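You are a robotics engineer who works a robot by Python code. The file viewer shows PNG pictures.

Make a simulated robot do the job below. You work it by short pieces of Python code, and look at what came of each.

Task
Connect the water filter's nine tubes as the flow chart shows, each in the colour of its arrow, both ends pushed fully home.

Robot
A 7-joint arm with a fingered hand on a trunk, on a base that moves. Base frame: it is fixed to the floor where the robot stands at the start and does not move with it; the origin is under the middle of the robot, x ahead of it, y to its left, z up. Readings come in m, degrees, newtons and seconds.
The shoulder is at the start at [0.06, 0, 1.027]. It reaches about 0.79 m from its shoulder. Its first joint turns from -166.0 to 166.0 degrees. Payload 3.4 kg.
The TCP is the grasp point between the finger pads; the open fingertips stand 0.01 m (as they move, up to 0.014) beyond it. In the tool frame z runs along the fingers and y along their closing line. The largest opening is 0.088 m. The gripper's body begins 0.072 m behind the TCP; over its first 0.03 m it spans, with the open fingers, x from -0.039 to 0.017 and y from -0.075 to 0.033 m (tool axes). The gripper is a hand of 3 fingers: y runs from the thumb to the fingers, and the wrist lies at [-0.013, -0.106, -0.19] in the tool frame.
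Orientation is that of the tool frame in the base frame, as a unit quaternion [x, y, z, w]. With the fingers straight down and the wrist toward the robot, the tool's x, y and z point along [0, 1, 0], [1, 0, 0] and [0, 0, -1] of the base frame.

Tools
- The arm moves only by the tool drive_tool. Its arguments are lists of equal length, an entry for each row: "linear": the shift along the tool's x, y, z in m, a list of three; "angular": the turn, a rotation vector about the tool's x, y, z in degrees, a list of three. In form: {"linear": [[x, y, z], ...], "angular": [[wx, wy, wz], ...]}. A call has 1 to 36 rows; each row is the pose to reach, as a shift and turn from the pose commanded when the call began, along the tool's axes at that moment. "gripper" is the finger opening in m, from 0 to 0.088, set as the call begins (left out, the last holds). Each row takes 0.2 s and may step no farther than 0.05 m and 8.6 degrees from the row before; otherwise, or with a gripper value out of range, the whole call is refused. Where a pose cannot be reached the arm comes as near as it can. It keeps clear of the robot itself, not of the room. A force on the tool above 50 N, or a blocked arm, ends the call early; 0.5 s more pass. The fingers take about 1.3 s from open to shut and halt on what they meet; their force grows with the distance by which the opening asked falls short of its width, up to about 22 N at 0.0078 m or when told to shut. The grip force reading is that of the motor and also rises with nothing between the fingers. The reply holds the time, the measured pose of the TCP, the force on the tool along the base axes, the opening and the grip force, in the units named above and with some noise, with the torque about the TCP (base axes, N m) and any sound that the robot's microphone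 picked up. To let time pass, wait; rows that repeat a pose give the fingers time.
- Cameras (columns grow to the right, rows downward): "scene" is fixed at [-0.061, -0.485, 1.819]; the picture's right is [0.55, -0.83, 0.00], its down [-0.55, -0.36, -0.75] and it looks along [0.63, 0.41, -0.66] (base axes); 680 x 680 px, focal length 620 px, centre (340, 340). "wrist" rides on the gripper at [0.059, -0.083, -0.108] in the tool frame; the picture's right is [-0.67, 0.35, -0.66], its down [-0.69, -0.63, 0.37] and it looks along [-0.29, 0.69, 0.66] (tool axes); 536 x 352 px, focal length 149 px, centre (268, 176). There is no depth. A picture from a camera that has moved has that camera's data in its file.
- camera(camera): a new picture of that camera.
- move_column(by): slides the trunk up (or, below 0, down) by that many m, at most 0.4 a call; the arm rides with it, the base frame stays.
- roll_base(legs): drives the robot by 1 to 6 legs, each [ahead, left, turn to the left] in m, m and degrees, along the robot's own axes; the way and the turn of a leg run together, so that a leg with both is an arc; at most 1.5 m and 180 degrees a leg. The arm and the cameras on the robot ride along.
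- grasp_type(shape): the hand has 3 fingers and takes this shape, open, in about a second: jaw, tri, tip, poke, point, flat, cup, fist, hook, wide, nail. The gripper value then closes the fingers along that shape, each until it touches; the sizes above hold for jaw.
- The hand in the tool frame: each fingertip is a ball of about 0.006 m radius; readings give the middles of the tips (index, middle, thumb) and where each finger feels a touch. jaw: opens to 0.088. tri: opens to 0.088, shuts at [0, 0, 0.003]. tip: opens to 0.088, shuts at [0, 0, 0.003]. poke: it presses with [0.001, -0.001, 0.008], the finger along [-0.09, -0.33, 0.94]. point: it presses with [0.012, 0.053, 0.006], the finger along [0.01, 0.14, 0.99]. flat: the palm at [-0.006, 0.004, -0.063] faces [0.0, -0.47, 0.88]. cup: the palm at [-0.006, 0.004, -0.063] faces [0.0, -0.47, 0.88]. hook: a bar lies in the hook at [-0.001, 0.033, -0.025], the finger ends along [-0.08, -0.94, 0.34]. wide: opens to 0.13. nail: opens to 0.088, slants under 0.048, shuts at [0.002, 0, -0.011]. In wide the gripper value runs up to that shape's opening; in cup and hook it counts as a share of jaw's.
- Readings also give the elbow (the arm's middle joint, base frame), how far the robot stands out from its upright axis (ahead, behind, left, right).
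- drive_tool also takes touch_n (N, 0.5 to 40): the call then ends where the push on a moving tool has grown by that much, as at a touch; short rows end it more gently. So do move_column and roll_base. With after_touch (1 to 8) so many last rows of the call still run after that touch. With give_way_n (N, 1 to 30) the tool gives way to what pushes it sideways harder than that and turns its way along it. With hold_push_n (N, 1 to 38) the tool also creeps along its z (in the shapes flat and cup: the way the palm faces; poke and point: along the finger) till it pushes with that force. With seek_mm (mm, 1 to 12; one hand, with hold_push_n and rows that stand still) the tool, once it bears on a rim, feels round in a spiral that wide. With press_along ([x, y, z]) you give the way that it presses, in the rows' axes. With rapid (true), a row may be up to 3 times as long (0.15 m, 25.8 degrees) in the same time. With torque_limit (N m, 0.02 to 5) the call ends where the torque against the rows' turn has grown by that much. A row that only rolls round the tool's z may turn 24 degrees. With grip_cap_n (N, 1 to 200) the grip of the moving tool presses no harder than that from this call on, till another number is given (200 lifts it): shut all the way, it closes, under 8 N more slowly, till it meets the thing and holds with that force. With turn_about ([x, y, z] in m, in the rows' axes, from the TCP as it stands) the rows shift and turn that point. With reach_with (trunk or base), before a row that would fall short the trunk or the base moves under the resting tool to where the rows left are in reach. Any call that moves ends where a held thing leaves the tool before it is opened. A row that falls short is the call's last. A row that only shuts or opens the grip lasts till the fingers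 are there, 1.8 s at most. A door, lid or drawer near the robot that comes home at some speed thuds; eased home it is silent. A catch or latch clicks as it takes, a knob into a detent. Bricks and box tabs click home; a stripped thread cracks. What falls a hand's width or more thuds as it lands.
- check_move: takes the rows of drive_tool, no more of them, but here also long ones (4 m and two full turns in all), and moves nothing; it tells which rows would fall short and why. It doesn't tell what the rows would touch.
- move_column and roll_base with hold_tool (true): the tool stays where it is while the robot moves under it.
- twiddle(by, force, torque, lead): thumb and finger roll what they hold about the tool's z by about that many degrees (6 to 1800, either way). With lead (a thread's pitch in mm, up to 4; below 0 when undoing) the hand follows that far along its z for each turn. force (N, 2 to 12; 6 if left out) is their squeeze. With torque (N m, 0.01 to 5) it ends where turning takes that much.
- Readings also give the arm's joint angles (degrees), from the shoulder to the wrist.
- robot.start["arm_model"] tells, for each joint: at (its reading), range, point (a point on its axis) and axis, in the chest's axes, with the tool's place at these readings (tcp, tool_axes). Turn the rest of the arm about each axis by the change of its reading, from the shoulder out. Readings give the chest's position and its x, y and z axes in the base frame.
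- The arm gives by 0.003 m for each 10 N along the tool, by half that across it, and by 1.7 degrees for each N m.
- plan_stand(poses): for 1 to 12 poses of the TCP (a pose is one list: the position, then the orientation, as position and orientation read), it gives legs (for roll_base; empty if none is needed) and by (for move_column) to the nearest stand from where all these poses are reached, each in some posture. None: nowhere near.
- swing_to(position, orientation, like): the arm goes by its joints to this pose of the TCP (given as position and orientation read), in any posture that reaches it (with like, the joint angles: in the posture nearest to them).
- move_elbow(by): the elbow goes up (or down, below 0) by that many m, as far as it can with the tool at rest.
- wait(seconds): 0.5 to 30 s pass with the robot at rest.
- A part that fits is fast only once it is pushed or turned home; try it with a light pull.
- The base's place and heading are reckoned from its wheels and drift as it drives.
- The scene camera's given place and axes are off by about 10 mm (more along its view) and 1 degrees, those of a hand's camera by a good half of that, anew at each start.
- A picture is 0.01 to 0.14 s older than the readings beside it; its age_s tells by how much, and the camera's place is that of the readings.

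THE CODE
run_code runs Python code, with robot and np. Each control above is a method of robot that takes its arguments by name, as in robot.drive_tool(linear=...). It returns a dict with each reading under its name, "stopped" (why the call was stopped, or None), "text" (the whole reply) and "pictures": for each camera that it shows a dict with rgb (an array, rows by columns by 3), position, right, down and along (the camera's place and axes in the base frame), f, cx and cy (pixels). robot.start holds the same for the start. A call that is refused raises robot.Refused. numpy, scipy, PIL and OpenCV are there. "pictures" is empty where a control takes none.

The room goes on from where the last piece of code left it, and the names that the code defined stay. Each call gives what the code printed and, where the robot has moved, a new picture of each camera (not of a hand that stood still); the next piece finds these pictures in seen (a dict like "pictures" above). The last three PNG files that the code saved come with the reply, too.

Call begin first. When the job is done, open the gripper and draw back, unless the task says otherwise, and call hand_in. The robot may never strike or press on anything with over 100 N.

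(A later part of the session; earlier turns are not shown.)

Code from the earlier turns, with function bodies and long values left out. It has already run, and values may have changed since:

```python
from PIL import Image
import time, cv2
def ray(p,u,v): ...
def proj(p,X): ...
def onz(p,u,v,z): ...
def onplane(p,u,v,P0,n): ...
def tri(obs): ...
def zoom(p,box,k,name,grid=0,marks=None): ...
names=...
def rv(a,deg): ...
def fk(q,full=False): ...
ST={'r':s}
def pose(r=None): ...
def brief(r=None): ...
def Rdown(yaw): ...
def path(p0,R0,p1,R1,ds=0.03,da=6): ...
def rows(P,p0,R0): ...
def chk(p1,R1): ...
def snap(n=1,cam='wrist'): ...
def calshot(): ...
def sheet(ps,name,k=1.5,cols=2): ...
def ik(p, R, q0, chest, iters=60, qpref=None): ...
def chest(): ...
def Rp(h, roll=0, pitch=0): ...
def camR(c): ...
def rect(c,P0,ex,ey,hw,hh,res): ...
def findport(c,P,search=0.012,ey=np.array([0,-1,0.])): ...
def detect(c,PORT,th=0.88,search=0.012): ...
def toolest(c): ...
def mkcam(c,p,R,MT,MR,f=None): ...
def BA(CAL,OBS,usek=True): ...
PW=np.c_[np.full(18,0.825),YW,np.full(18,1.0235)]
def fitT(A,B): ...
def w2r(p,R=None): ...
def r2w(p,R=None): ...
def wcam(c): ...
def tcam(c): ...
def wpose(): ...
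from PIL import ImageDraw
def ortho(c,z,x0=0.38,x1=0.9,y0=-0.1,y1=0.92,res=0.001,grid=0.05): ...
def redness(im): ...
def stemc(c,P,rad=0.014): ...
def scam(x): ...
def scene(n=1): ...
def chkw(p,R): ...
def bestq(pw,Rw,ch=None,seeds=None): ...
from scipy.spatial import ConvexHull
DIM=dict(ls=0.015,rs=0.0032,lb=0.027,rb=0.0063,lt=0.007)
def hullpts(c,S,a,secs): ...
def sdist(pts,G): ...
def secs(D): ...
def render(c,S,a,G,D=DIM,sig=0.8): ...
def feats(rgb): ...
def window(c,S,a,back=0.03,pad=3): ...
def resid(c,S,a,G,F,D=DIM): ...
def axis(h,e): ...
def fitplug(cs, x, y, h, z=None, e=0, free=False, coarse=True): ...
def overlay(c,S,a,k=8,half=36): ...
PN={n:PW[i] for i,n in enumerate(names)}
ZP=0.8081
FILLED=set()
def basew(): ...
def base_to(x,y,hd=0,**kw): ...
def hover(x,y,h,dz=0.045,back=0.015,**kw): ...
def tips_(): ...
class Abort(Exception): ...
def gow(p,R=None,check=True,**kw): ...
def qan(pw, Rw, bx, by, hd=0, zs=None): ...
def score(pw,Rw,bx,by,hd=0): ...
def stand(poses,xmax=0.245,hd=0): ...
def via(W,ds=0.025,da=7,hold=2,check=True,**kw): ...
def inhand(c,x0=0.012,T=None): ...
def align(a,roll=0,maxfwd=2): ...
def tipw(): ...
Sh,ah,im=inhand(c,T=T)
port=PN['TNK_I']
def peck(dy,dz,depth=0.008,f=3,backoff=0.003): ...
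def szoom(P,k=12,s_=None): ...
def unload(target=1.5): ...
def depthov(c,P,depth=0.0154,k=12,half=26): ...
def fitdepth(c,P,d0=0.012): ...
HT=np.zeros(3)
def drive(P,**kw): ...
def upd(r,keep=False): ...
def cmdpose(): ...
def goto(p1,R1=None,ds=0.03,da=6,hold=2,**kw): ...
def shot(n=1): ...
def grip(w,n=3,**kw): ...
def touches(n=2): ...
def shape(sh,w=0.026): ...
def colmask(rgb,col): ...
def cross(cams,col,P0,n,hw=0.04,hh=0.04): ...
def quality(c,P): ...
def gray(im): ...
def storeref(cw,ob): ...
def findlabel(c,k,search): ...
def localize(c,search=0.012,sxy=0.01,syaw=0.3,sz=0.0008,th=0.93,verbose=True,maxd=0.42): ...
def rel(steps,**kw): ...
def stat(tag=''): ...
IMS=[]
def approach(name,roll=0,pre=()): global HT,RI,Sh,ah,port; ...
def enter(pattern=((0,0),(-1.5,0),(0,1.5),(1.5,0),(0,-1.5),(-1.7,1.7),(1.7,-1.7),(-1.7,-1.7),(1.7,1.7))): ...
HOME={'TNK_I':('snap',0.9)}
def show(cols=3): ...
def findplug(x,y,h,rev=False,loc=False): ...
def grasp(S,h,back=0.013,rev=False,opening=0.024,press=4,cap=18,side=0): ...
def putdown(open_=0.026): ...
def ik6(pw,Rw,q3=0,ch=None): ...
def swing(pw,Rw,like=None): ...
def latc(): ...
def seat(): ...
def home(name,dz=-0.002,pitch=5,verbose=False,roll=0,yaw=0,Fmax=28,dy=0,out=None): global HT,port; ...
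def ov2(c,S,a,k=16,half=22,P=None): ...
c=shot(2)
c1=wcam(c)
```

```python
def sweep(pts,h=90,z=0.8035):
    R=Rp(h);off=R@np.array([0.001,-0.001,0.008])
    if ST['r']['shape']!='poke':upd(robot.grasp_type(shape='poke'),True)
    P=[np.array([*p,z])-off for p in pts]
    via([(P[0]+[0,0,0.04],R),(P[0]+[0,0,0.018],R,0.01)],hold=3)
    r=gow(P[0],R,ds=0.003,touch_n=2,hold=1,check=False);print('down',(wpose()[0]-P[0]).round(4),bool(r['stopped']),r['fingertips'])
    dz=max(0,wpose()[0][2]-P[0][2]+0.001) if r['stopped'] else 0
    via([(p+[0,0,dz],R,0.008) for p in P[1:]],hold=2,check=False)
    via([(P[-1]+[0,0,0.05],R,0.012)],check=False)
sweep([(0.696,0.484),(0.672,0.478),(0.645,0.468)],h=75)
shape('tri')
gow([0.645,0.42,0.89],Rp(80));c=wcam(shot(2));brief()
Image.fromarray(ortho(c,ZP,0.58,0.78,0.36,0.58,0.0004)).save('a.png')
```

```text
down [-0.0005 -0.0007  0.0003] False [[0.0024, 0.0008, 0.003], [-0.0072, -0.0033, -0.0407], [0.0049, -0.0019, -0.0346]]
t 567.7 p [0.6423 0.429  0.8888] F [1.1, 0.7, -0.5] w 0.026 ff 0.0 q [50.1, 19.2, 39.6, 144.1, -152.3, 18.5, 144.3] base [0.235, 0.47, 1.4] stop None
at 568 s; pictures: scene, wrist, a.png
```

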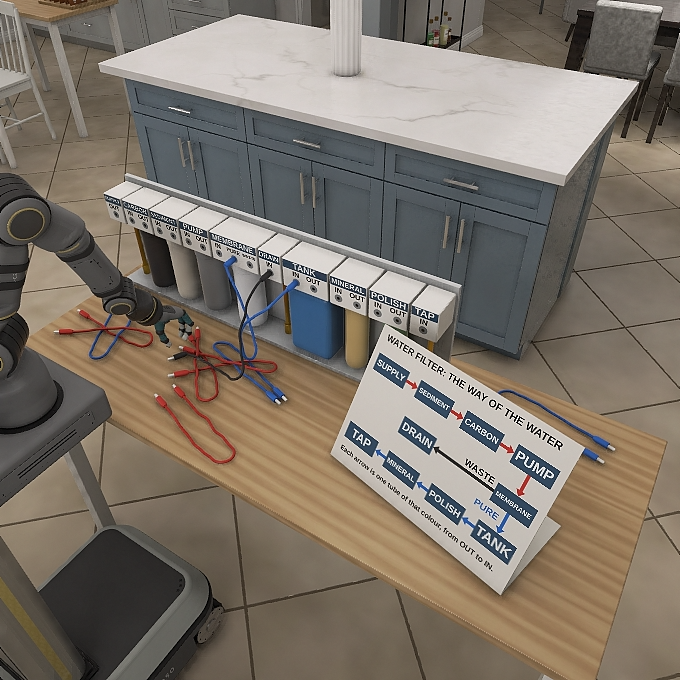

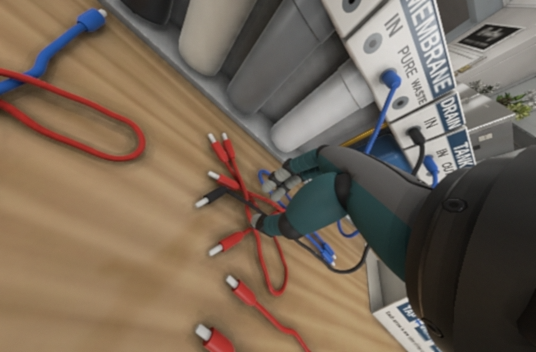

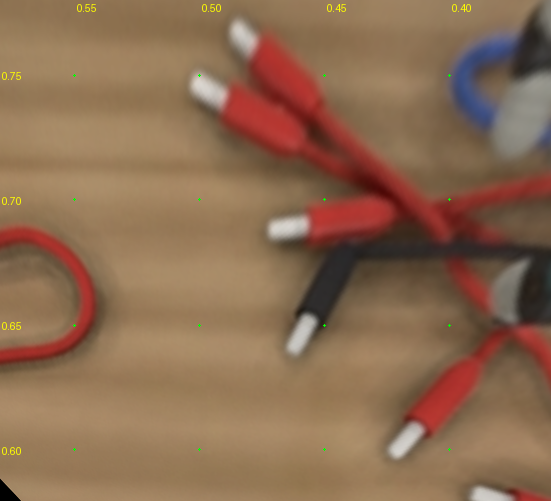

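```python
swing([0.67,0.44,0.93],Rp(140));brief()
S,h=findplug(0.653,0.455,155);brief()
grasp(S,h,opening=0.022)
p,R=wpose()
approach('WASTE',pre=[(p+[0,0,0.02],R,0.01),([0.64,0.43,0.92],Rp(130)),([0.66,0.38,1.02],Rp(70))]);brief()
show()
```

```text
t 572.1 p [0.669  0.4504 0.9305] F [0.0, 0.5, 0.3] w 0.0261 ff 0.1 q [22.0, 20.2, 1.3, 122.7, 59.6, 40.6, -119.0] base [0.235, 0.47, 1.4] stop None
plug [0.6537 0.4564 0.8081] 147.3 0.83
t 573.7 p [0.6843 0.4481 0.8475] F [0.3, 0.6, -0.4] w 0.0261 ff 0.0 q [23.8, 40.4, 3.5, 110.0, 56.7, 42.7, -134.1] base [0.235, 0.47, 1.4] stop None
down err [-0.4 -0.4  2.3]
shut 0.0096 17.8 [-1.2  0.5  1.8] [[5.2, 7.0, 4.6], [-6.9, 7.1, 2.8], [0.9, -8.2, 2.7]]
loc ports [9] labels [9, 10, 11] d [0.4 0.5 0.2 0. ] rms 0.29 yaw 1.42
inhand: back 12.8 y -0.6 z 2.6 yaw -1.9 pitch -1.6 score 0.44 tip [28.2 -1.5  1.8] touch [-0.4  2.3 -1.5  0.2]
t 586.0 p [0.756  0.3441 1.0258] F [0.2, -0.8, -0.7] w 0.0097 ff 18.0 q [40.4, 38.2, 50.4, 89.1, -67.3, 81.3, 115.7] base [0.235, 0.47, 1.4] stop None
at 586 s; pictures: scene, wrist, a.png
```

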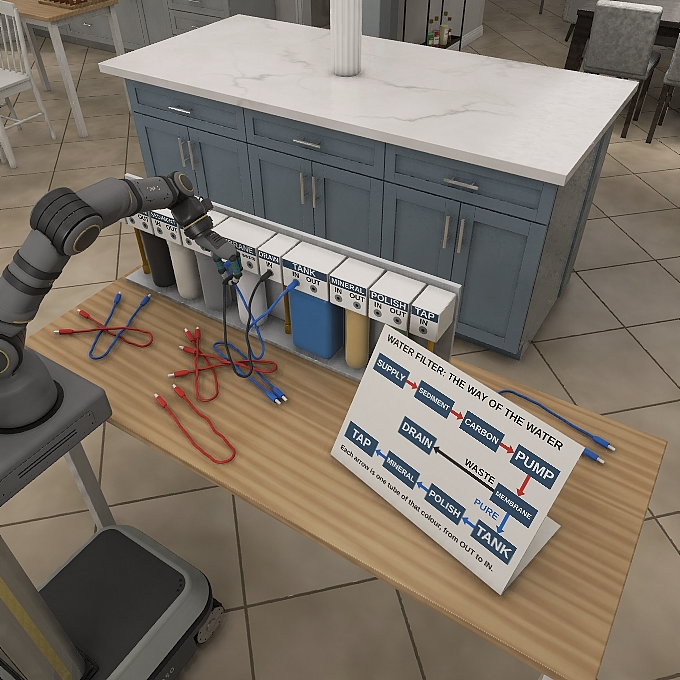

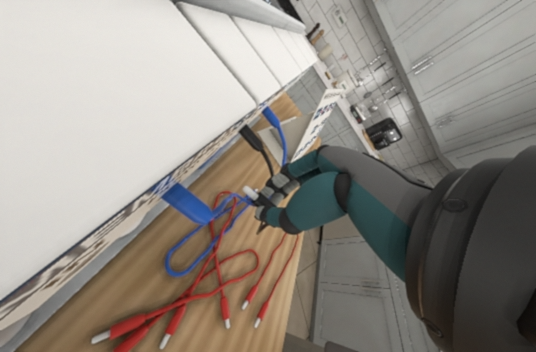

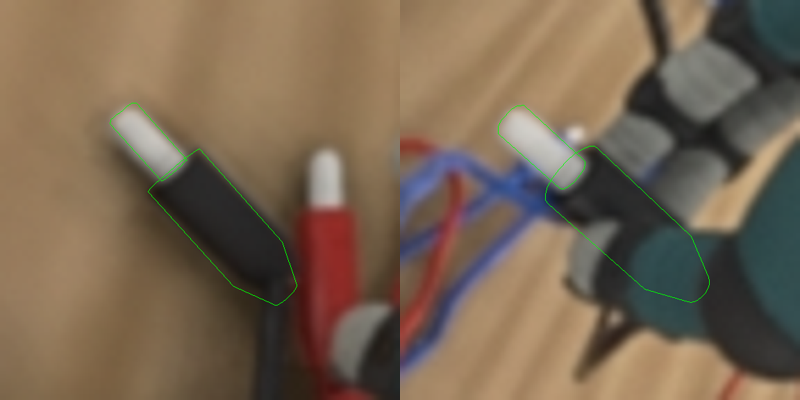

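```python
enter();seat();home('WASTE');show()
```

```text
try [0. 0.] d [ 7.5 -1.1  0.6] F [-0.1, -1.9, 0.6] w 0.0082 stop 
seated d [12.2 -1.8 -0.6] F [-11.1, -1.9, -0.3] w 0.0091  
gap mm 5.5  (dy -1.6 dz 0.1)
[(-44, [-5.1, -6.0, -0.1], 0.0, ''), (-39, [-6.0, -5.9, 0.6], 0.0, ''), 'crossed']
gap mm 4.6  (dy -0.6 dz 0.1)
WASTE (None, 4.6)
at 616 s; pictures: scene, wrist, a.png
```

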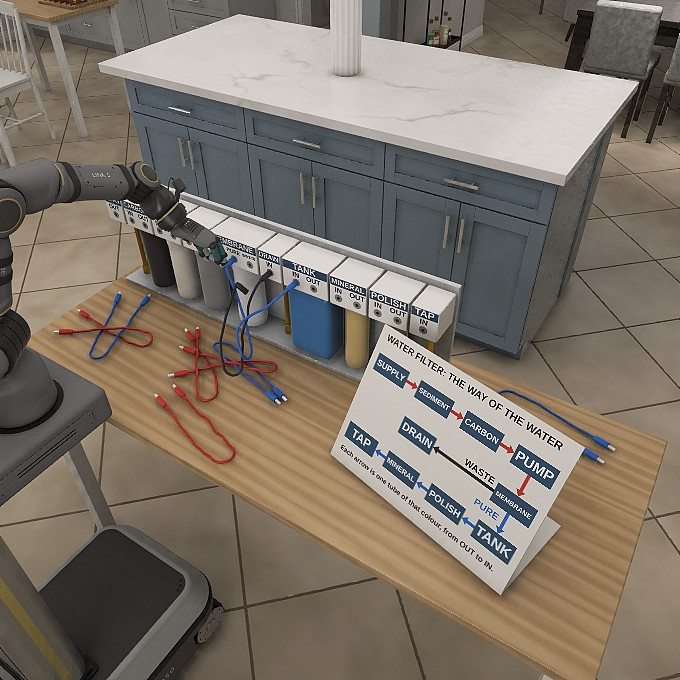

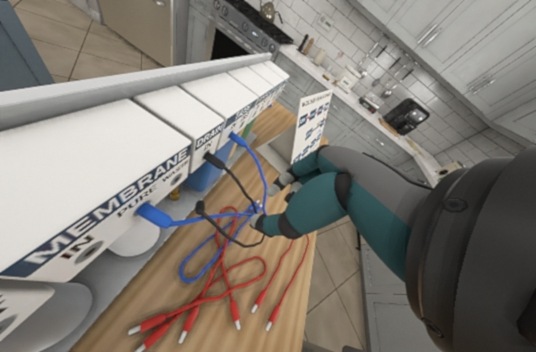

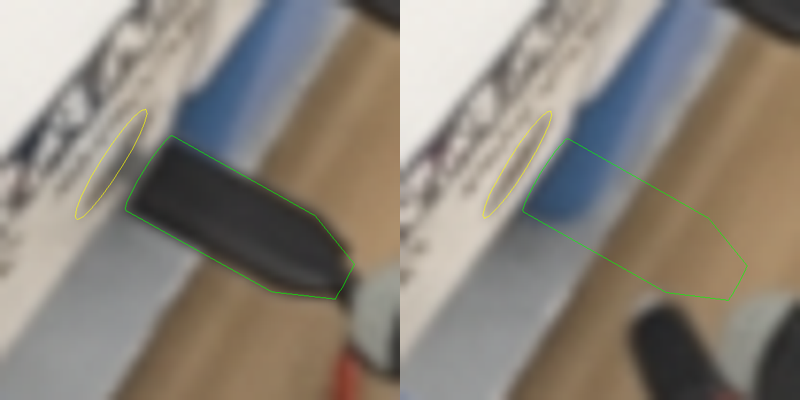

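```python
FILLED.discard('WASTE');HOME.pop('WASTE')
c=shot(2);localize(c);c1=wcam(c);sc=scene(3)
shape('tri')
gow([0.66,0.33,1.04],Rp(40,0,15));c=shot(2);localize(c);c2=wcam(c);brief()
gow([0.67,0.30,1.04],Rp(100,0,0));c=shot(2);localize(c);c3=wcam(c);brief()
P=[0.765,0.33,0.975];ims=[]
for cc in (c1,c2,c3,sc):
    u=proj(cc,P).astype(int);ims.append(np.array(zoom(cc,(u[0]-35,u[1]-35,u[0]+35,u[1]+35),8,None,10)))
sheet(ims,'a.png',1,2)
```

```text
loc ports [7, 9] labels [8, 9] d [-0.8  0.1 -0.3  0.1] rms 0.11 yaw 1.47
loc ports [6, 7, 9, 12, 13] labels [7, 8, 9, 10, 11, 13] d [0.6 0.4 1.  0.1] rms 0.34 yaw 1.54
t 622.4 p [0.6606 0.342  1.041 ] F [0.7, 0.8, 0.1] w 0.0264 ff 0.1 q [48.7, -9.6, 25.7, 135.0, -5.4, 14.5, 37.6] base [0.235, 0.47, 1.4] stop None
loc ports [5, 6, 7, 9] labels [6, 7, 8, 9] d [ 0.6 -0.9 -0.2 -0.1] rms 0.33 yaw 1.47
t 625.6 p [0.6736 0.3121 1.041 ] F [-0.3, -0.4, 0.5] w 0.0264 ff 0.1 q [27.1, 5.4, -9.5, 117.8, 45.9, 39.1, -78.7] base [0.235, 0.47, 1.4] stop None
at 626 s; pictures: scene, wrist, a.png
```

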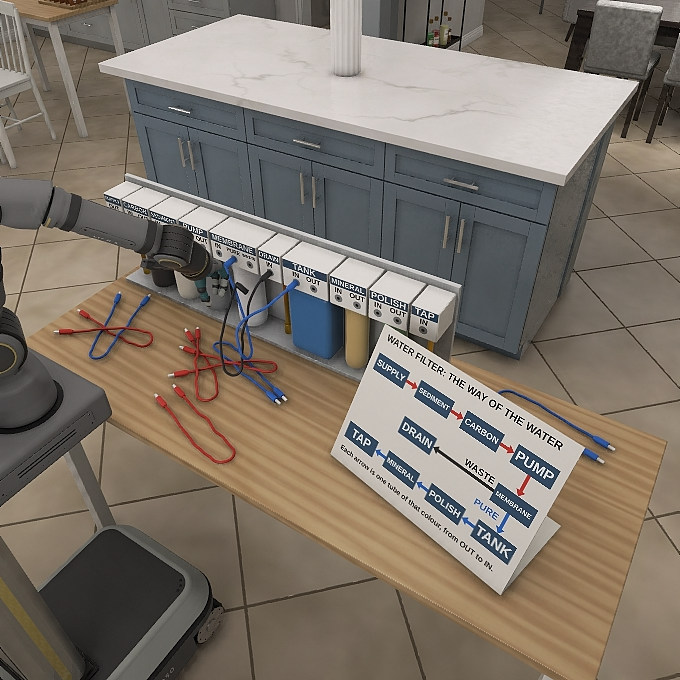

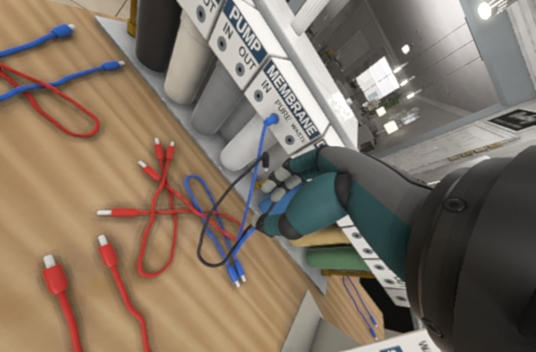

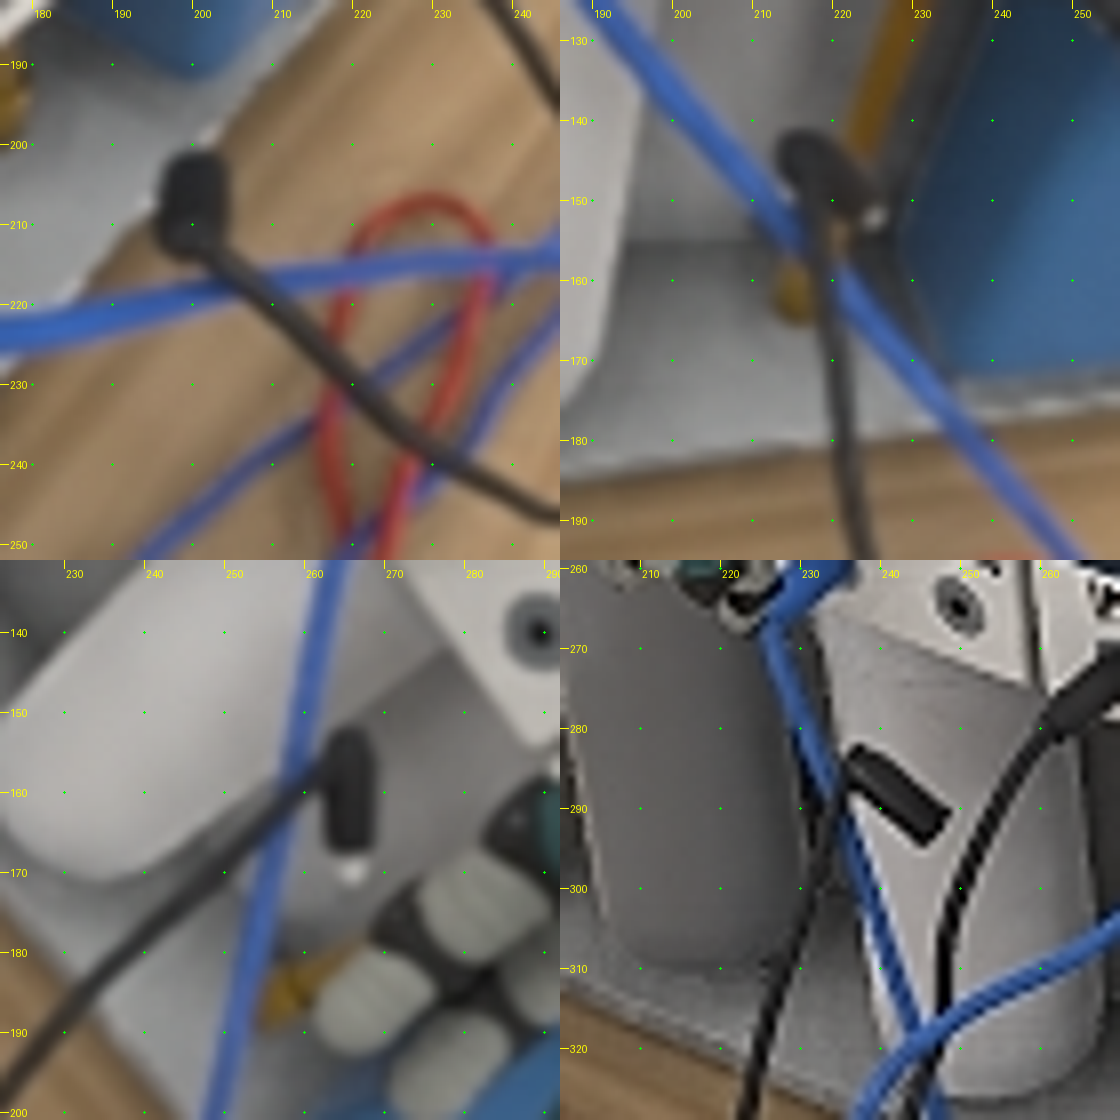

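```python
print(tri([(c1,200,210),(c2,216,144.5),(c3,265.5,155),(sc,237,284.5)]))
print(tri([(c1,201,204),(c2,222.5,150),(c3,265.8,165),(sc,247,292)])[0])
def trace(cams,col,P0,d0,n=12,step=0.015):
    P=[np.array(P0,float)];d=np.array(d0,float);d/=np.linalg.norm(d)
    for i in range(n):
        ex=np.cross([0.01,0.02,1],d);ex/=np.linalg.norm(ex);ey=np.cross(d,ex);C=P[-1]+d*step;hw=0.012;r_=0.0005
        M=np.sum([np.log(cv2.GaussianBlur(colmask(rect(c,C,ex,ey,hw,hw,r_),col),(0,0),3)+0.1) for c in cams],0)
        yy,xx=np.mgrid[:M.shape[0],:M.shape[1]]*r_-hw;M-=(xx**2+yy**2)/0.012**2*0.5
        j,k=np.unravel_index(M.argmax(),M.shape);Q=C+ex*xx[j,k]+ey*yy[j,k];dn=(Q-P[-1]);dn/=np.linalg.norm(dn);d=d*0.5+dn*0.5;d/=np.linalg.norm(d);P.append(Q)
    return np.array(P)
X0=tri([(c1,200,210),(c2,216,144.5),(c3,265.5,155),(sc,237,284.5)])[0]
TRK=trace([c1,c2,c3,sc],'k',X0,[-0.8,-0.2,-0.5],14);print(TRK)
```

```text
(array([0.7824, 0.3373, 0.9913]), [array([-0.0796,  1.1269]), array([0.4615, 0.1033]), array([ 0.0856, -0.1496]), array([ 0.4679, -0.2153])])
[0.791  0.3201 0.9705]
[[0.7824 0.3373 0.9913]
 [0.7705 0.3363 0.9818]
 [0.7588 0.3354 0.9724]
 [0.7484 0.3335 0.9614]
 [0.738  0.3324 0.9506]
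 [0.7265 0.3309 0.941 ]
 [0.7156 0.3275 0.9311]
 [0.7045 0.3241 0.9216]
 [0.6932 0.3206 0.9122]
 [0.6827 0.3165 0.9023]
 [0.6726 0.3084 0.8935]
 [0.6634 0.3004 0.8843]
 [0.6551 0.291  0.8756]
 [0.6464 0.2817 0.8675]
 [0.6405 0.2676 0.8616]]
at 626 s; pictures: none, as the robot has not moved
```

```python
shape('jaw',0.026)
Pp=np.array([0.738,0.3324,0.9506]);R=Rp(5,0,30)
via([([0.68,0.335,1.03],Rp(40,0,15)),(Pp-R[:,2]*0.05,R),(Pp+R[:,2]*0.002,R,0.01)],hold=3);brief()
c=snap();grip(0.0,3,grip_cap_n=8);tips_();cc=snap()
via([(Pp+[-0.015,0,0.035],R,0.008),([0.66,0.37,0.98],Rp(40,0,15),0.015)]);brief()
sheet([np.array(zoom(x,(190,130,330,270),4,None)) for x in (c,cc,snap())],'a.png',1,3)
```

```text
t 633.4 p [0.743  0.3439 0.9496] F [-0.4, -0.1, 0.2] w 0.0271 ff 0.0 q [28.8, 23.2, 23.2, 124.2, -98.4, 37.5, 171.5] base [0.235, 0.47, 1.4] stop None
tips [[6.3, 1.7, 3.3], [-8.7, 2.4, 5.1], [-0.5, -10.1, 3.4]] touch None
t 639.0 p [0.6609 0.3789 0.981 ] F [-1.2, -0.5, -0.5] w 0.0 ff 8.5 q [34.9, -1.4, 21.5, 141.0, -78.8, 10.8, 116.2] base [0.235, 0.47, 1.4] stop None
at 639 s; pictures: scene, wrist, a.png
```

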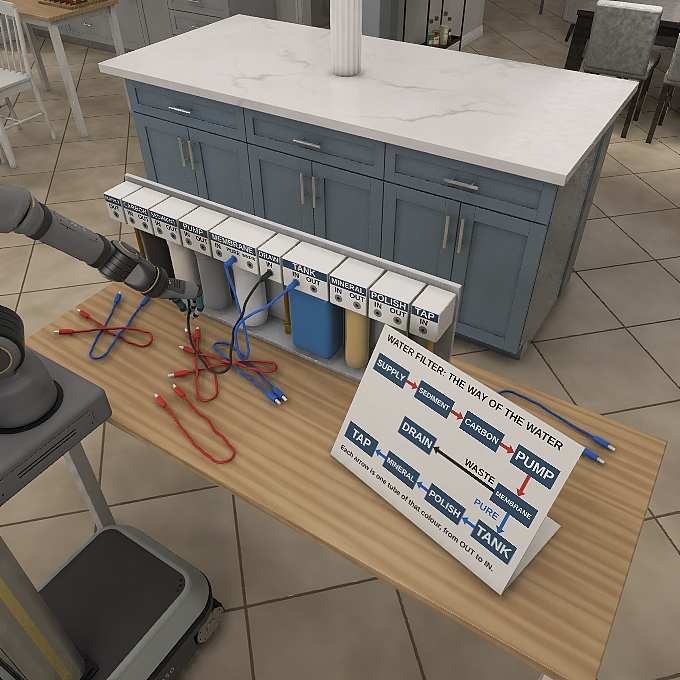

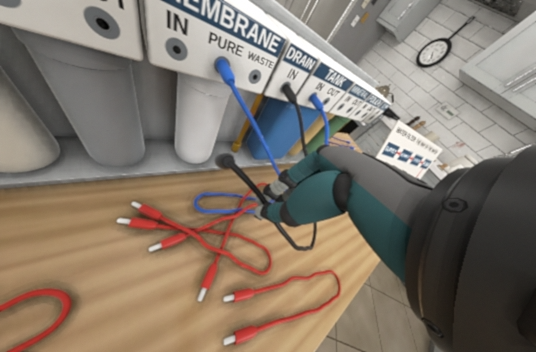

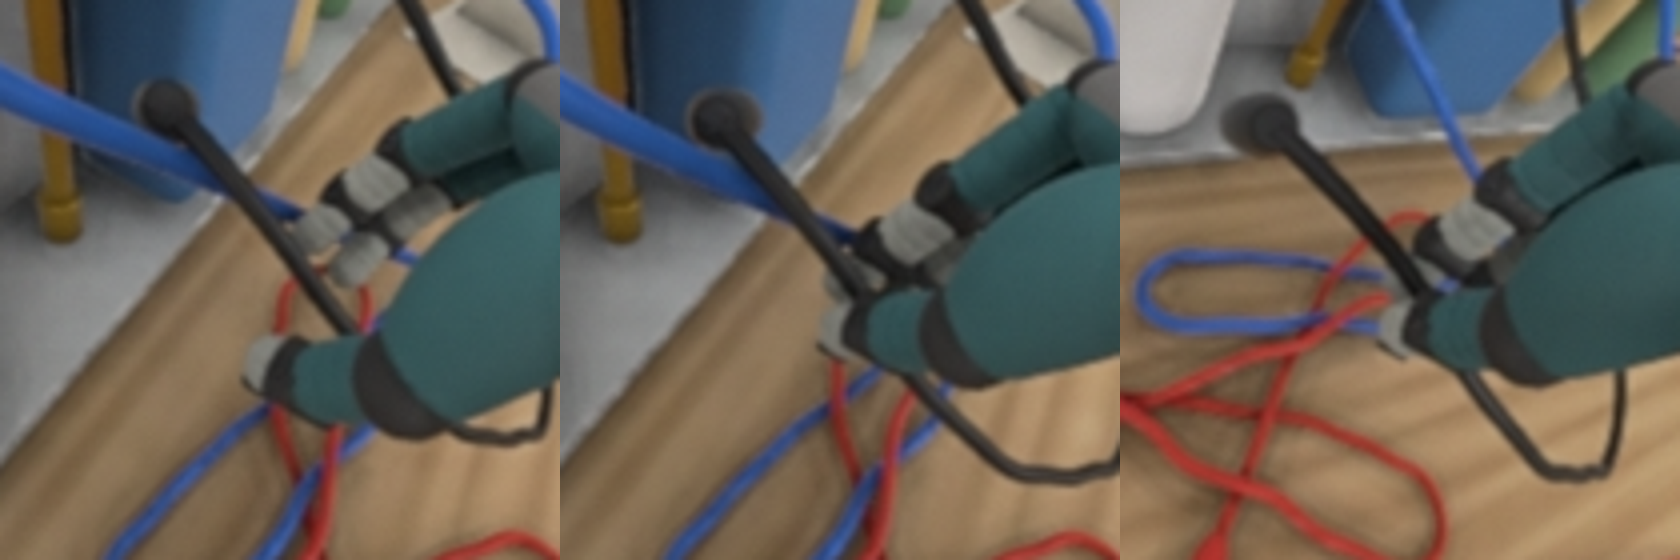

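```python
via([([0.65,0.45,0.93],Rp(70,0,0),0.015),([0.635,0.49,0.868],Rp(95,0,-12),0.012),([0.64,0.452,0.828],Rp(95,0,-12),0.008)]);brief()
c=snap();grip(0.05,4)
via([([0.645,0.452,0.88],Rp(95,0,-5),0.012)])
shape('tri')
gow([0.64,0.46,0.9],Rp(90));c1=wcam(shot(2));brief()
Image.fromarray(ortho(c1,ZP,0.52,0.78,0.36,0.68,0.0005)).save('a.png')
```

```text
t 643.7 p [0.6389 0.461  0.8289] F [-0.1, 0.4, -0.2] w 0.0 ff 8.5 q [31.1, 35.1, 28.4, 142.1, -155.6, 36.2, 132.9] base [0.235, 0.47, 1.4] stop None
t 651.3 p [0.6383 0.4697 0.8995] F [-0.3, 0.0, 0.1] w 0.0267 ff 0.1 q [56.8, 18.3, 51.3, 145.5, -153.2, 15.6, 139.6] base [0.235, 0.47, 1.4] stop None
at 651 s; pictures: scene, wrist, a.png
```

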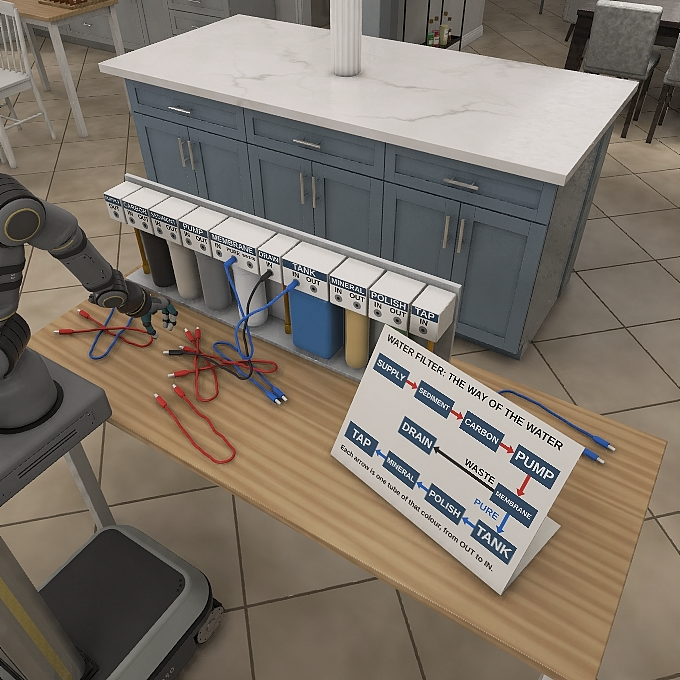

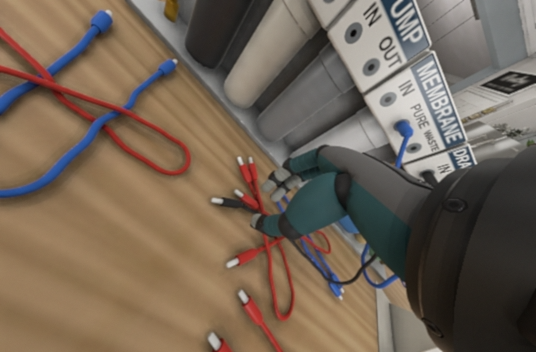

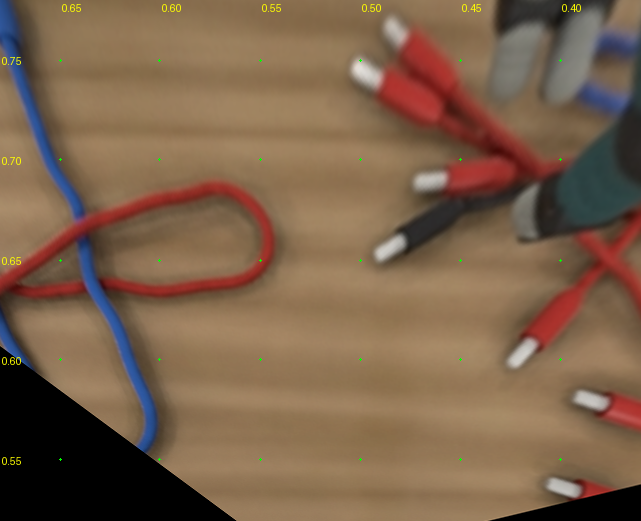

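```python
swing([0.67,0.44,0.93],Rp(125));brief()
S,h=findplug(0.66,0.477,120);brief()
grasp(S,h,opening=0.022,side=-0.004)
p,R=wpose()
approach('WASTE',pre=[(p+[0,0,0.02],R,0.01),([0.65,0.43,0.92],Rp(110)),([0.66,0.38,1.02],Rp(70))]);brief()
enter()
show()
```

```text
t 655.6 p [0.668  0.449  0.9309] F [-0.9, 0.5, 0.6] w 0.0267 ff 0.0 q [22.7, 16.1, 3.6, 129.0, 69.6, 30.7, -115.3] base [0.235, 0.47, 1.4] stop None
plug [0.6606 0.4778 0.8081] 119.2 0.71
t 657.3 p [0.6781 0.4567 0.8505] F [-0.5, 0.4, -0.5] w 0.0267 ff 0.0 q [21.6, 31.8, 5.5, 127.5, 103.2, 24.2, -146.6] base [0.235, 0.47, 1.4] stop None
down err [1.3 1.7 0.5]
shut 0.0091 17.6 [4.5 1.8 0.3] [[6.6, 7.2, 3.8], [-7.3, 6.9, 3.5], [0.0, -6.8, 2.3]]
loc ports [9] labels [9, 10, 11] d [ 0.7  0.9 -0.3 -0. ] rms 0.27 yaw 1.45
inhand: back 14.2 y 0.1 z 2.5 yaw 0.6 pitch -0.8 score 0.41 tip [29.6  0.4  2.1] touch [0.1 2.6 0.4 1. ]
t 669.5 p [0.7551 0.3443 1.0252] F [0.0, 0.7, -0.1] w 0.0085 ff 18.3 q [31.2, 32.9, 36.2, 89.1, -58.6, 75.4, 112.5] base [0.235, 0.47, 1.4] stop None
try [0. 0.] d [ 8.3 -1.  -1.9] F [-4.6, -0.7, 0.9] w 0.0086
at 673 s; pictures: scene, wrist, a.png
```

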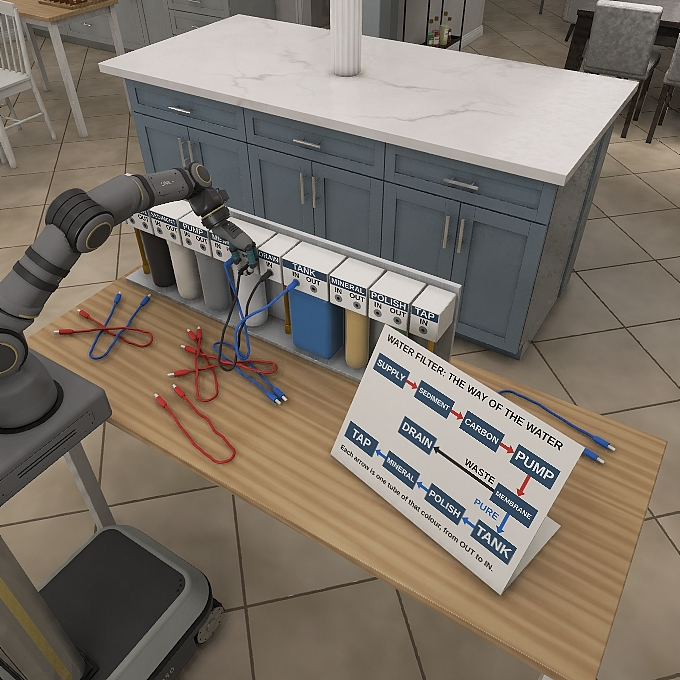

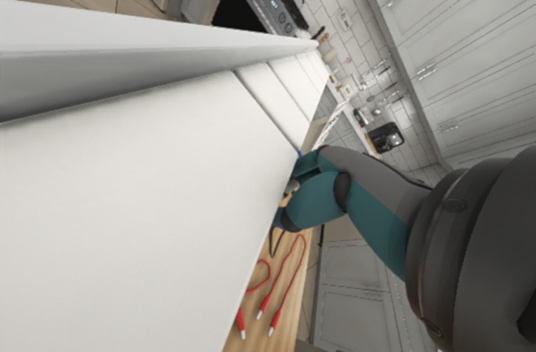

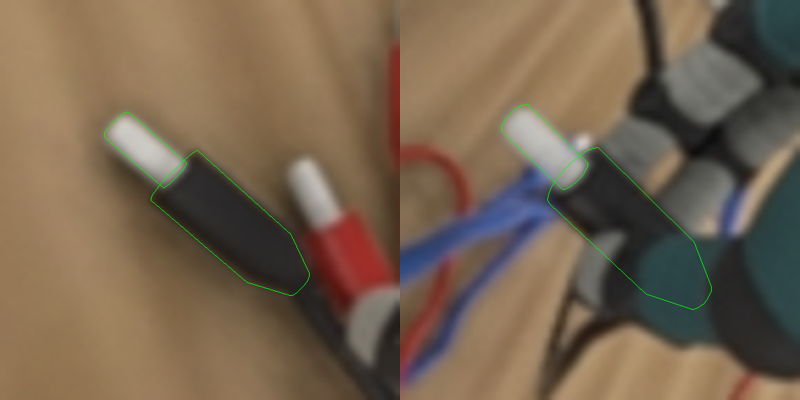

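```python
def pname(): return [n for n in names if PN[n] is port][0]
def pushloop(xlim,Fmax=24):
    heard=None;log=[];F=-ST['r']['wrist_force'][0]
    for i in range(12):
        if wpose()[0][0]-port[0]>xlim:break
        lat=latc();st=0.0035 if F<9 else 0.0025
        r=rel([[st/2,*lat],[st,*lat],[st,*lat],[st,*lat]],grip_cap_n=25);F=-r['wrist_force'][0]
        log.append((round(float(wpose()[0][0]-port[0])*1000),r['wrist_force'],r['ft_torque'][1],r.get('heard') or ''))
        if r.get('heard'):heard=r['heard']
        if F>Fmax or (heard and F>13) or r['width']<0.004:break
    print(log);return heard
def letgo():
    F=-ST['r']['wrist_force'][0];lat=latc();b=max(0.0005,F*0.0005)
    rel([[-b/2,*lat],[-b,*lat],[-b,*lat]]);grip(0.025,2)
def regrip(g,roll=0,pitch=12,back=0.0175,dz=0.0):
    R=Rp(0,roll,pitch);P=port+[-g-back,0,dz]
    via([(P,R,0.004)],da=4,check=False);grip(0.0,2,grip_cap_n=25)
    r=ST['r'];print('regrip',r['width'],r['wrist_force'],np.round(np.array([t or [0,0,0] for t in r.get('touch') or [None]*3])*1000,1).tolist())
    if r['width']<0.004:grip(0.026,3);raise Abort('no plug')
def lookgap(roll=0,d0=0.014):
    p,R=wpose()
    via([(np.r_[min(p[0],port[0]-0.022),p[1],port[2]+0.024],Rp(0,roll,12),0.01),(port+[-0.047,0,0.04],Rp(0,roll,22))],check=False)
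    c=wcam(snap(2));g,im=fitdepth(c,port,d0);IMS.append(im);return g
def finish(roll=0,out=None):
    n=pname();FILLED.add(n)
    heard=pushloop(-0.0145);letgo()
    if not heard:
        regrip(0.0045,roll);heard=pushloop(-0.0125);letgo()
    g=lookgap(roll);HOME[n]=(heard,round(float(g)*1000,1));print(n,HOME[n])
    gow(out or [0.72,port[1],1.09],Rp(0,roll,15))
finish();show()
```

```text
[(-20, [-6.7, -0.7, -0.4], 0.03, ''), (-17, [-12.6, -0.8, 0.6], -0.03, ''), (-17, [-13.8, 0.7, -0.7], -0.12, ''), (-15, [-19.8, 0.9, -0.6], -0.41, ''), (-14, [-24.5, 1.0, 0.8], -0.62, 'snap')]
gap mm 2.4  (dy 0.5 dz -0.0)
WASTE ('snap', 2.4)
at 683 s; pictures: scene, wrist, a.png
```

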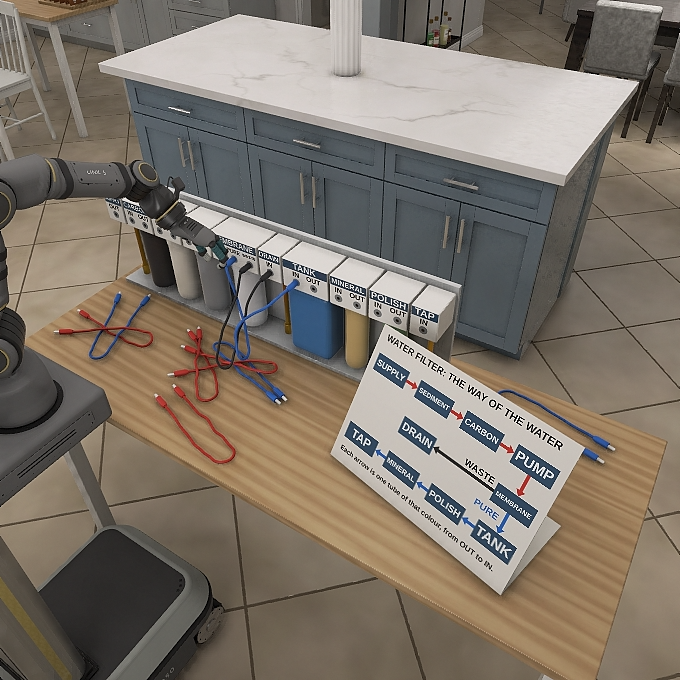

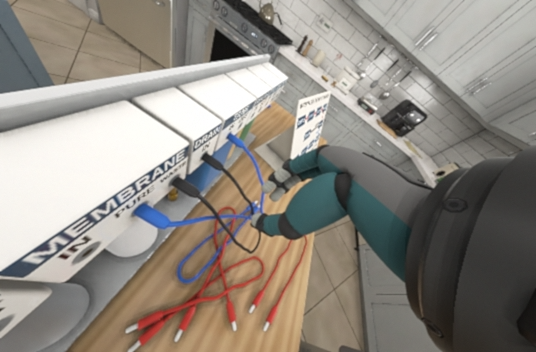

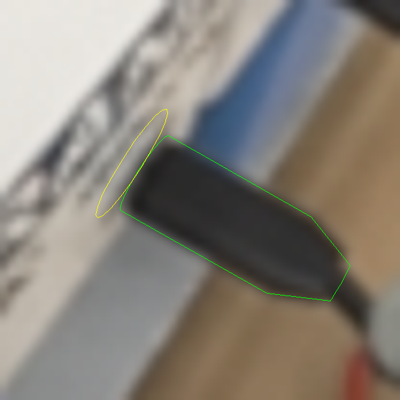

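```python
def again(name,roll=0,out=None):
    global port
    port=PN[name]
    gow(port+[-0.047,0,0.04],Rp(0,roll,22),gripper=0.025);g,im=fitdepth(wcam(snap(2)),port,0.013);IMS.append(im)
    via([(port+[-0.026,0,0.022],Rp(0,roll,12),0.01)]);regrip(max(0,g-0.0007),roll);heard=pushloop(-0.0125,19);letgo()
    g=lookgap(roll);HOME[name]=(heard or HOME.get(name,[None])[0],round(float(g)*1000,1));print(name,HOME[name])
    gow(out or [0.72,port[1],1.09],Rp(0,roll,15))
def pushloop(xlim,Fmax=24):
    heard=None;log=[];F=-ST['r']['wrist_force'][0]
    for i in range(12):
        if wpose()[0][0]-port[0]>xlim:break
        lat=latc();st=0.0035 if F<9 else 0.0025
        r=rel([[st/2,*lat],[st,*lat],[st,*lat],[st,*lat]],grip_cap_n=25);F=-r['wrist_force'][0]
        log.append((round(float(wpose()[0][0]-port[0])*1000),r['wrist_force'],r['ft_torque'][1],r.get('heard') or ''))
        if r.get('heard'):heard=r['heard']
        if F>Fmax or (heard and F>16) or r['width']<0.004 or r['ft_torque'][1]<-0.25:break
    print(log);return heard
localize(shot())
again('WASTE');show()
```

```text
loc ports [7] labels [8, 9] d [-1.4 -0.8 -0.  -0. ] rms 0.24 yaw 1.43
gap mm 0.6  (dy 0.2 dz -0.0)
regrip 0.008 [-0.8, -2.3, 0.5] [[7.0, 6.2, 3.1], [-11.1, 5.7, 0.8], [1.0, -7.0, 1.6]]
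[(-17, [-6.5, -1.2, -0.7], -0.02, ''), (-15, [-10.3, -1.0, -0.7], 0.0, ''), (-13, [-14.4, -1.8, -0.2], -0.01, ''), (-11, [-17.5, 0.2, 0.4], -0.03, '')]
gap mm 0.2  (dy -0.6 dz 0.1)
WASTE ('snap', 0.2)
at 700 s; pictures: scene, wrist, a.png
```

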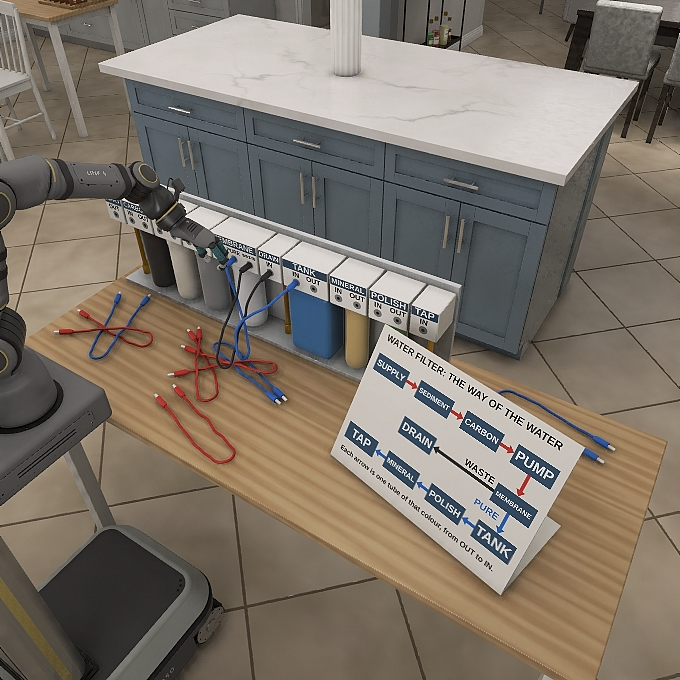

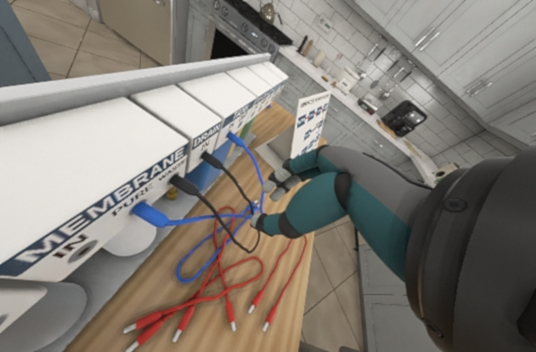

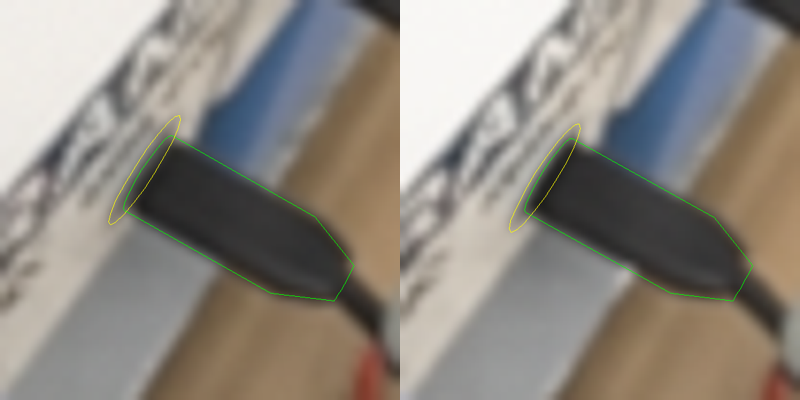

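```python
def finish(roll=0,out=None):
    n=pname();FILLED.add(n)
    heard=pushloop(-0.0185,10);letgo()
    regrip(0.001 if heard else 0.005,roll);heard=pushloop(-0.0115,22) or heard;letgo()
    g=lookgap(roll);HOME[n]=(heard,round(float(g)*1000,1));print(n,HOME[n])
    gow(out or [0.72,port[1],1.09],Rp(0,roll,15))
def pushloop(xlim,Fmax=24):
    heard=None;log=[];F=-ST['r']['wrist_force'][0]
    for i in range(12):
        if wpose()[0][0]-port[0]>xlim:break
        lat=latc();st=0.0035 if F<9 else 0.0025
        r=rel([[st/2,*lat],[st,*lat],[st,*lat],[st,*lat]],grip_cap_n=25);F=-r['wrist_force'][0]
        log.append('%d:%s%s'%(round(float(wpose()[0][0]-port[0])*1000),np.round(r['wrist_force']).astype(int).tolist(),r.get('heard') or ''))
        if r.get('heard'):heard=r['heard']
        if F>Fmax or (heard and F>16) or r['width']<0.004 or r['ft_torque'][1]<-0.25:break
    print(' '.join(log));return heard
def top(c,box=(0.42,0.84,0.0,0.86),res=0.0008,name='b.png'):
    Image.fromarray(ortho(c,ZP,*box,res)).save(name)
gow([0.66,0.5,1.05],Rp(60))
base_to(0.2,0.45)
swing([0.59,0.73,0.95],Rp(120));brief();localize(shot())
S,h=findplug(0.570,0.772,125);brief()
grasp(S,h)
p,R=wpose()
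via([(p+[0,0,0.02],R,0.01),([0.6,0.66,0.92],Rp(110)),([0.6,0.45,0.95],Rp(80)),([0.6,0.28,0.95],Rp(60))]);brief()
show()
```

```text
base [ 0.207  0.452 -0.232] None
t 706.5 p [0.5811 0.7371 0.9506] F [0.2, 0.4, 0.1] w 0.0248 ff 0.1 q [-1.0, 20.2, 43.6, 125.5, -86.2, 18.6, 87.4] base [0.2051, 0.4506, 1.2] stop None
loc ports [0] labels [0, 1] d [-0.7 -0.9  0.1 -0. ] rms 0.31 yaw 1.43
plug [0.5724 0.7713 0.8081] 123.2 0.86
t 709.7 p [0.5801 0.7517 0.8492] F [0.6, 0.1, -1.0] w 0.0248 ff 0.1 q [-3.4, 44.1, 40.8, 122.0, -129.5, 27.9, 116.0] base [0.2051, 0.4506, 1.2] stop None
down err [0.2 0.7 0.8]
shut 0.0063 17.7 [-0.2  1.1  1. ] [[6.6, 7.1, 3.4], [-7.4, 5.8, 3.8], [-0.2, -8.4, 4.5]]
OFF TARGET [-0.0057  0.2037 -0.0058] 25.167335057972434
Traceback (most recent call last):
  File "code74", line 26, in <module>
    via([(p+[0,0,0.02],R,0.01),([0.6,0.66,0.92],Rp(110)),([0.6,0.45,0.95],Rp(80)),([0.6,0.28,0.95],Rp(60))]);brief()
    ~~~^^^^^^^^^^^^^^^^^^^^^^^^^^^^^^^^^^^^^^^^^^^^^^^^^^^^^^^^^^^^^^^^^^^^^^^^^^^^^^^^^^^^^^^^^^^^^^^^^^^^^
  File "code30", line 19, in via
    if r['stopped']:raise Abort(r['stopped'])
                    ^^^^^^^^^^^^^^^^^^^^^^^^^
Abort: off target
at 719 s; pictures: scene, wrist
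```

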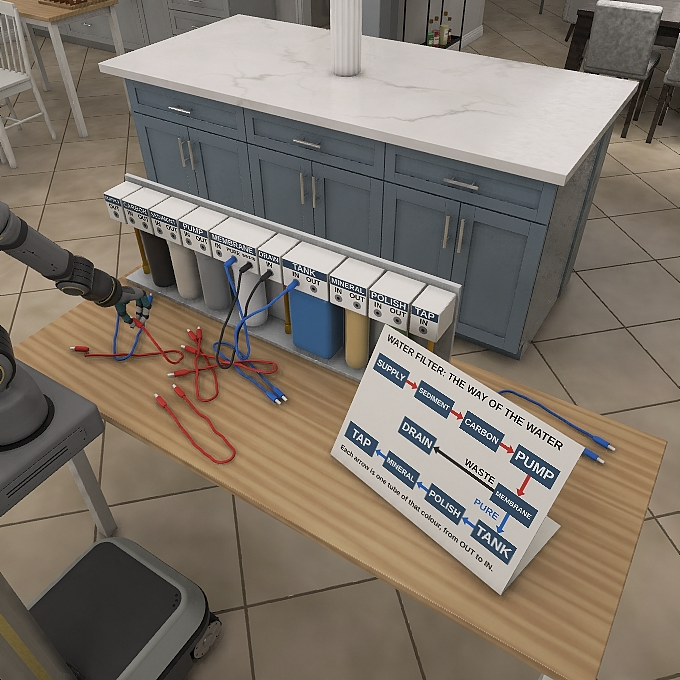

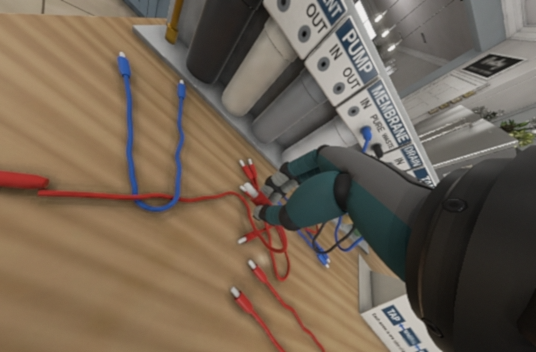

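```python
brief()
via([([0.665,0.42,1.02],Rp(70)),([0.68,0.28,1.12],Rp(50))],ds=0.02);brief()
top(scene(),(0.42,0.9,0.2,0.9))
```

```text
t 718.8 p [0.5962 0.4908 0.9448] F [-1.0, 0.6, -0.4] w 0.0054 ff 18.0 q [28.3, -0.1, 35.4, 146.7, -112.6, 7.6, 122.3] base [0.2051, 0.4506, 1.2] stop off target
t 723.2 p [0.682  0.2896 1.12  ] F [0.0, -0.1, -0.1] w 0.0053 ff 18.0 q [35.3, 1.6, 16.9, 106.7, -21.4, 38.5, 34.2] base [0.2051, 0.4506, 1.2] stop None
at 723 s; pictures: scene, wrist, b.png
```

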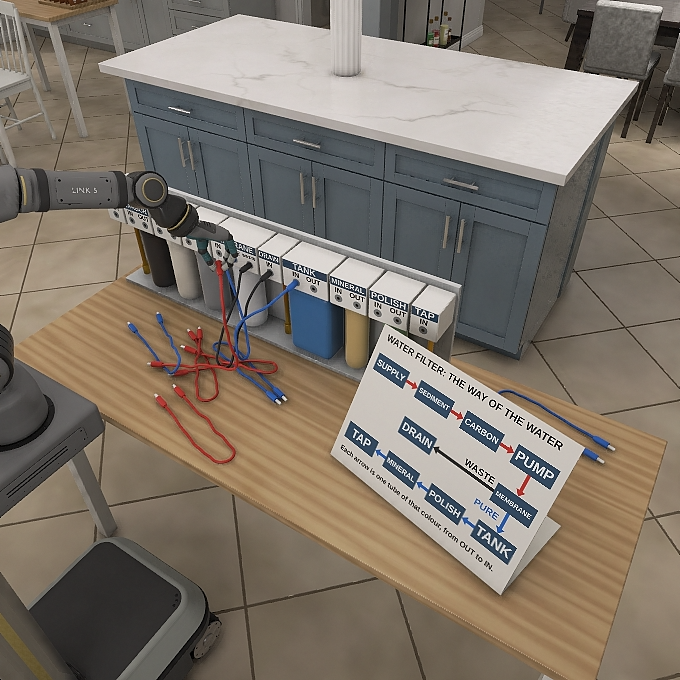

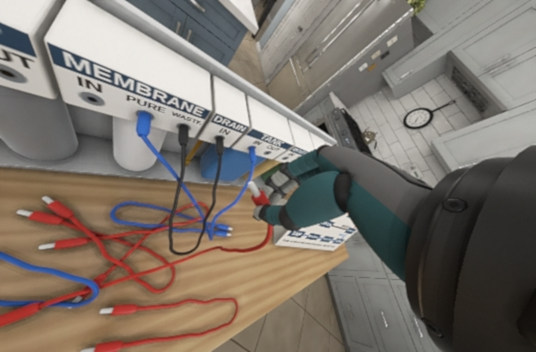

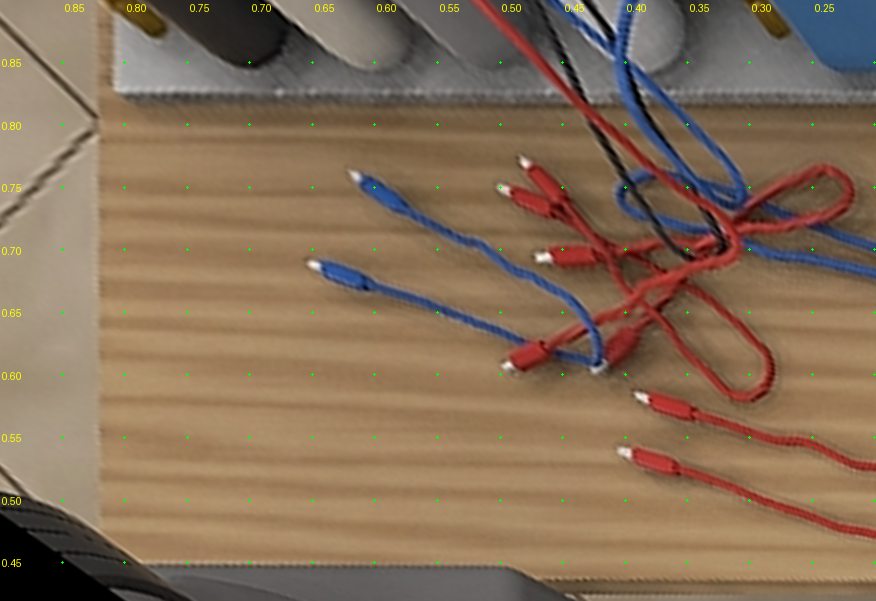

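```python
Sh,ah,im=inhand(snap());IMS.append(im)
via([([0.68,0.29,1.21],Rp(45,0,10))],ds=0.025);brief()
Sh,ah,im=inhand(snap());IMS.append(im);show()
```

```text
inhand: back 14.6 y -0.7 z 3.8 yaw 3.4 pitch -25.9 score 0.34 tip [26.9  0.9 -9.3] touch [-0.5  3.1  3.2 -6. ]
t 728.0 p [0.6837 0.3015 1.2123] F [-0.9, 0.0, -0.6] w 0.0055 ff 18.8 q [35.7, -2.8, 14.9, 95.5, -8.5, 50.0, 30.9] base [0.2051, 0.4506, 1.2] stop None
inhand: back 15.5 y -0.5 z 5.1 yaw 2.3 pitch -35.9 score 0.18 tip [ 25.    0.5 -13. ] touch [ -0.5   5.    1.7 -19.5]
at 728 s; pictures: scene, wrist, a.png
```

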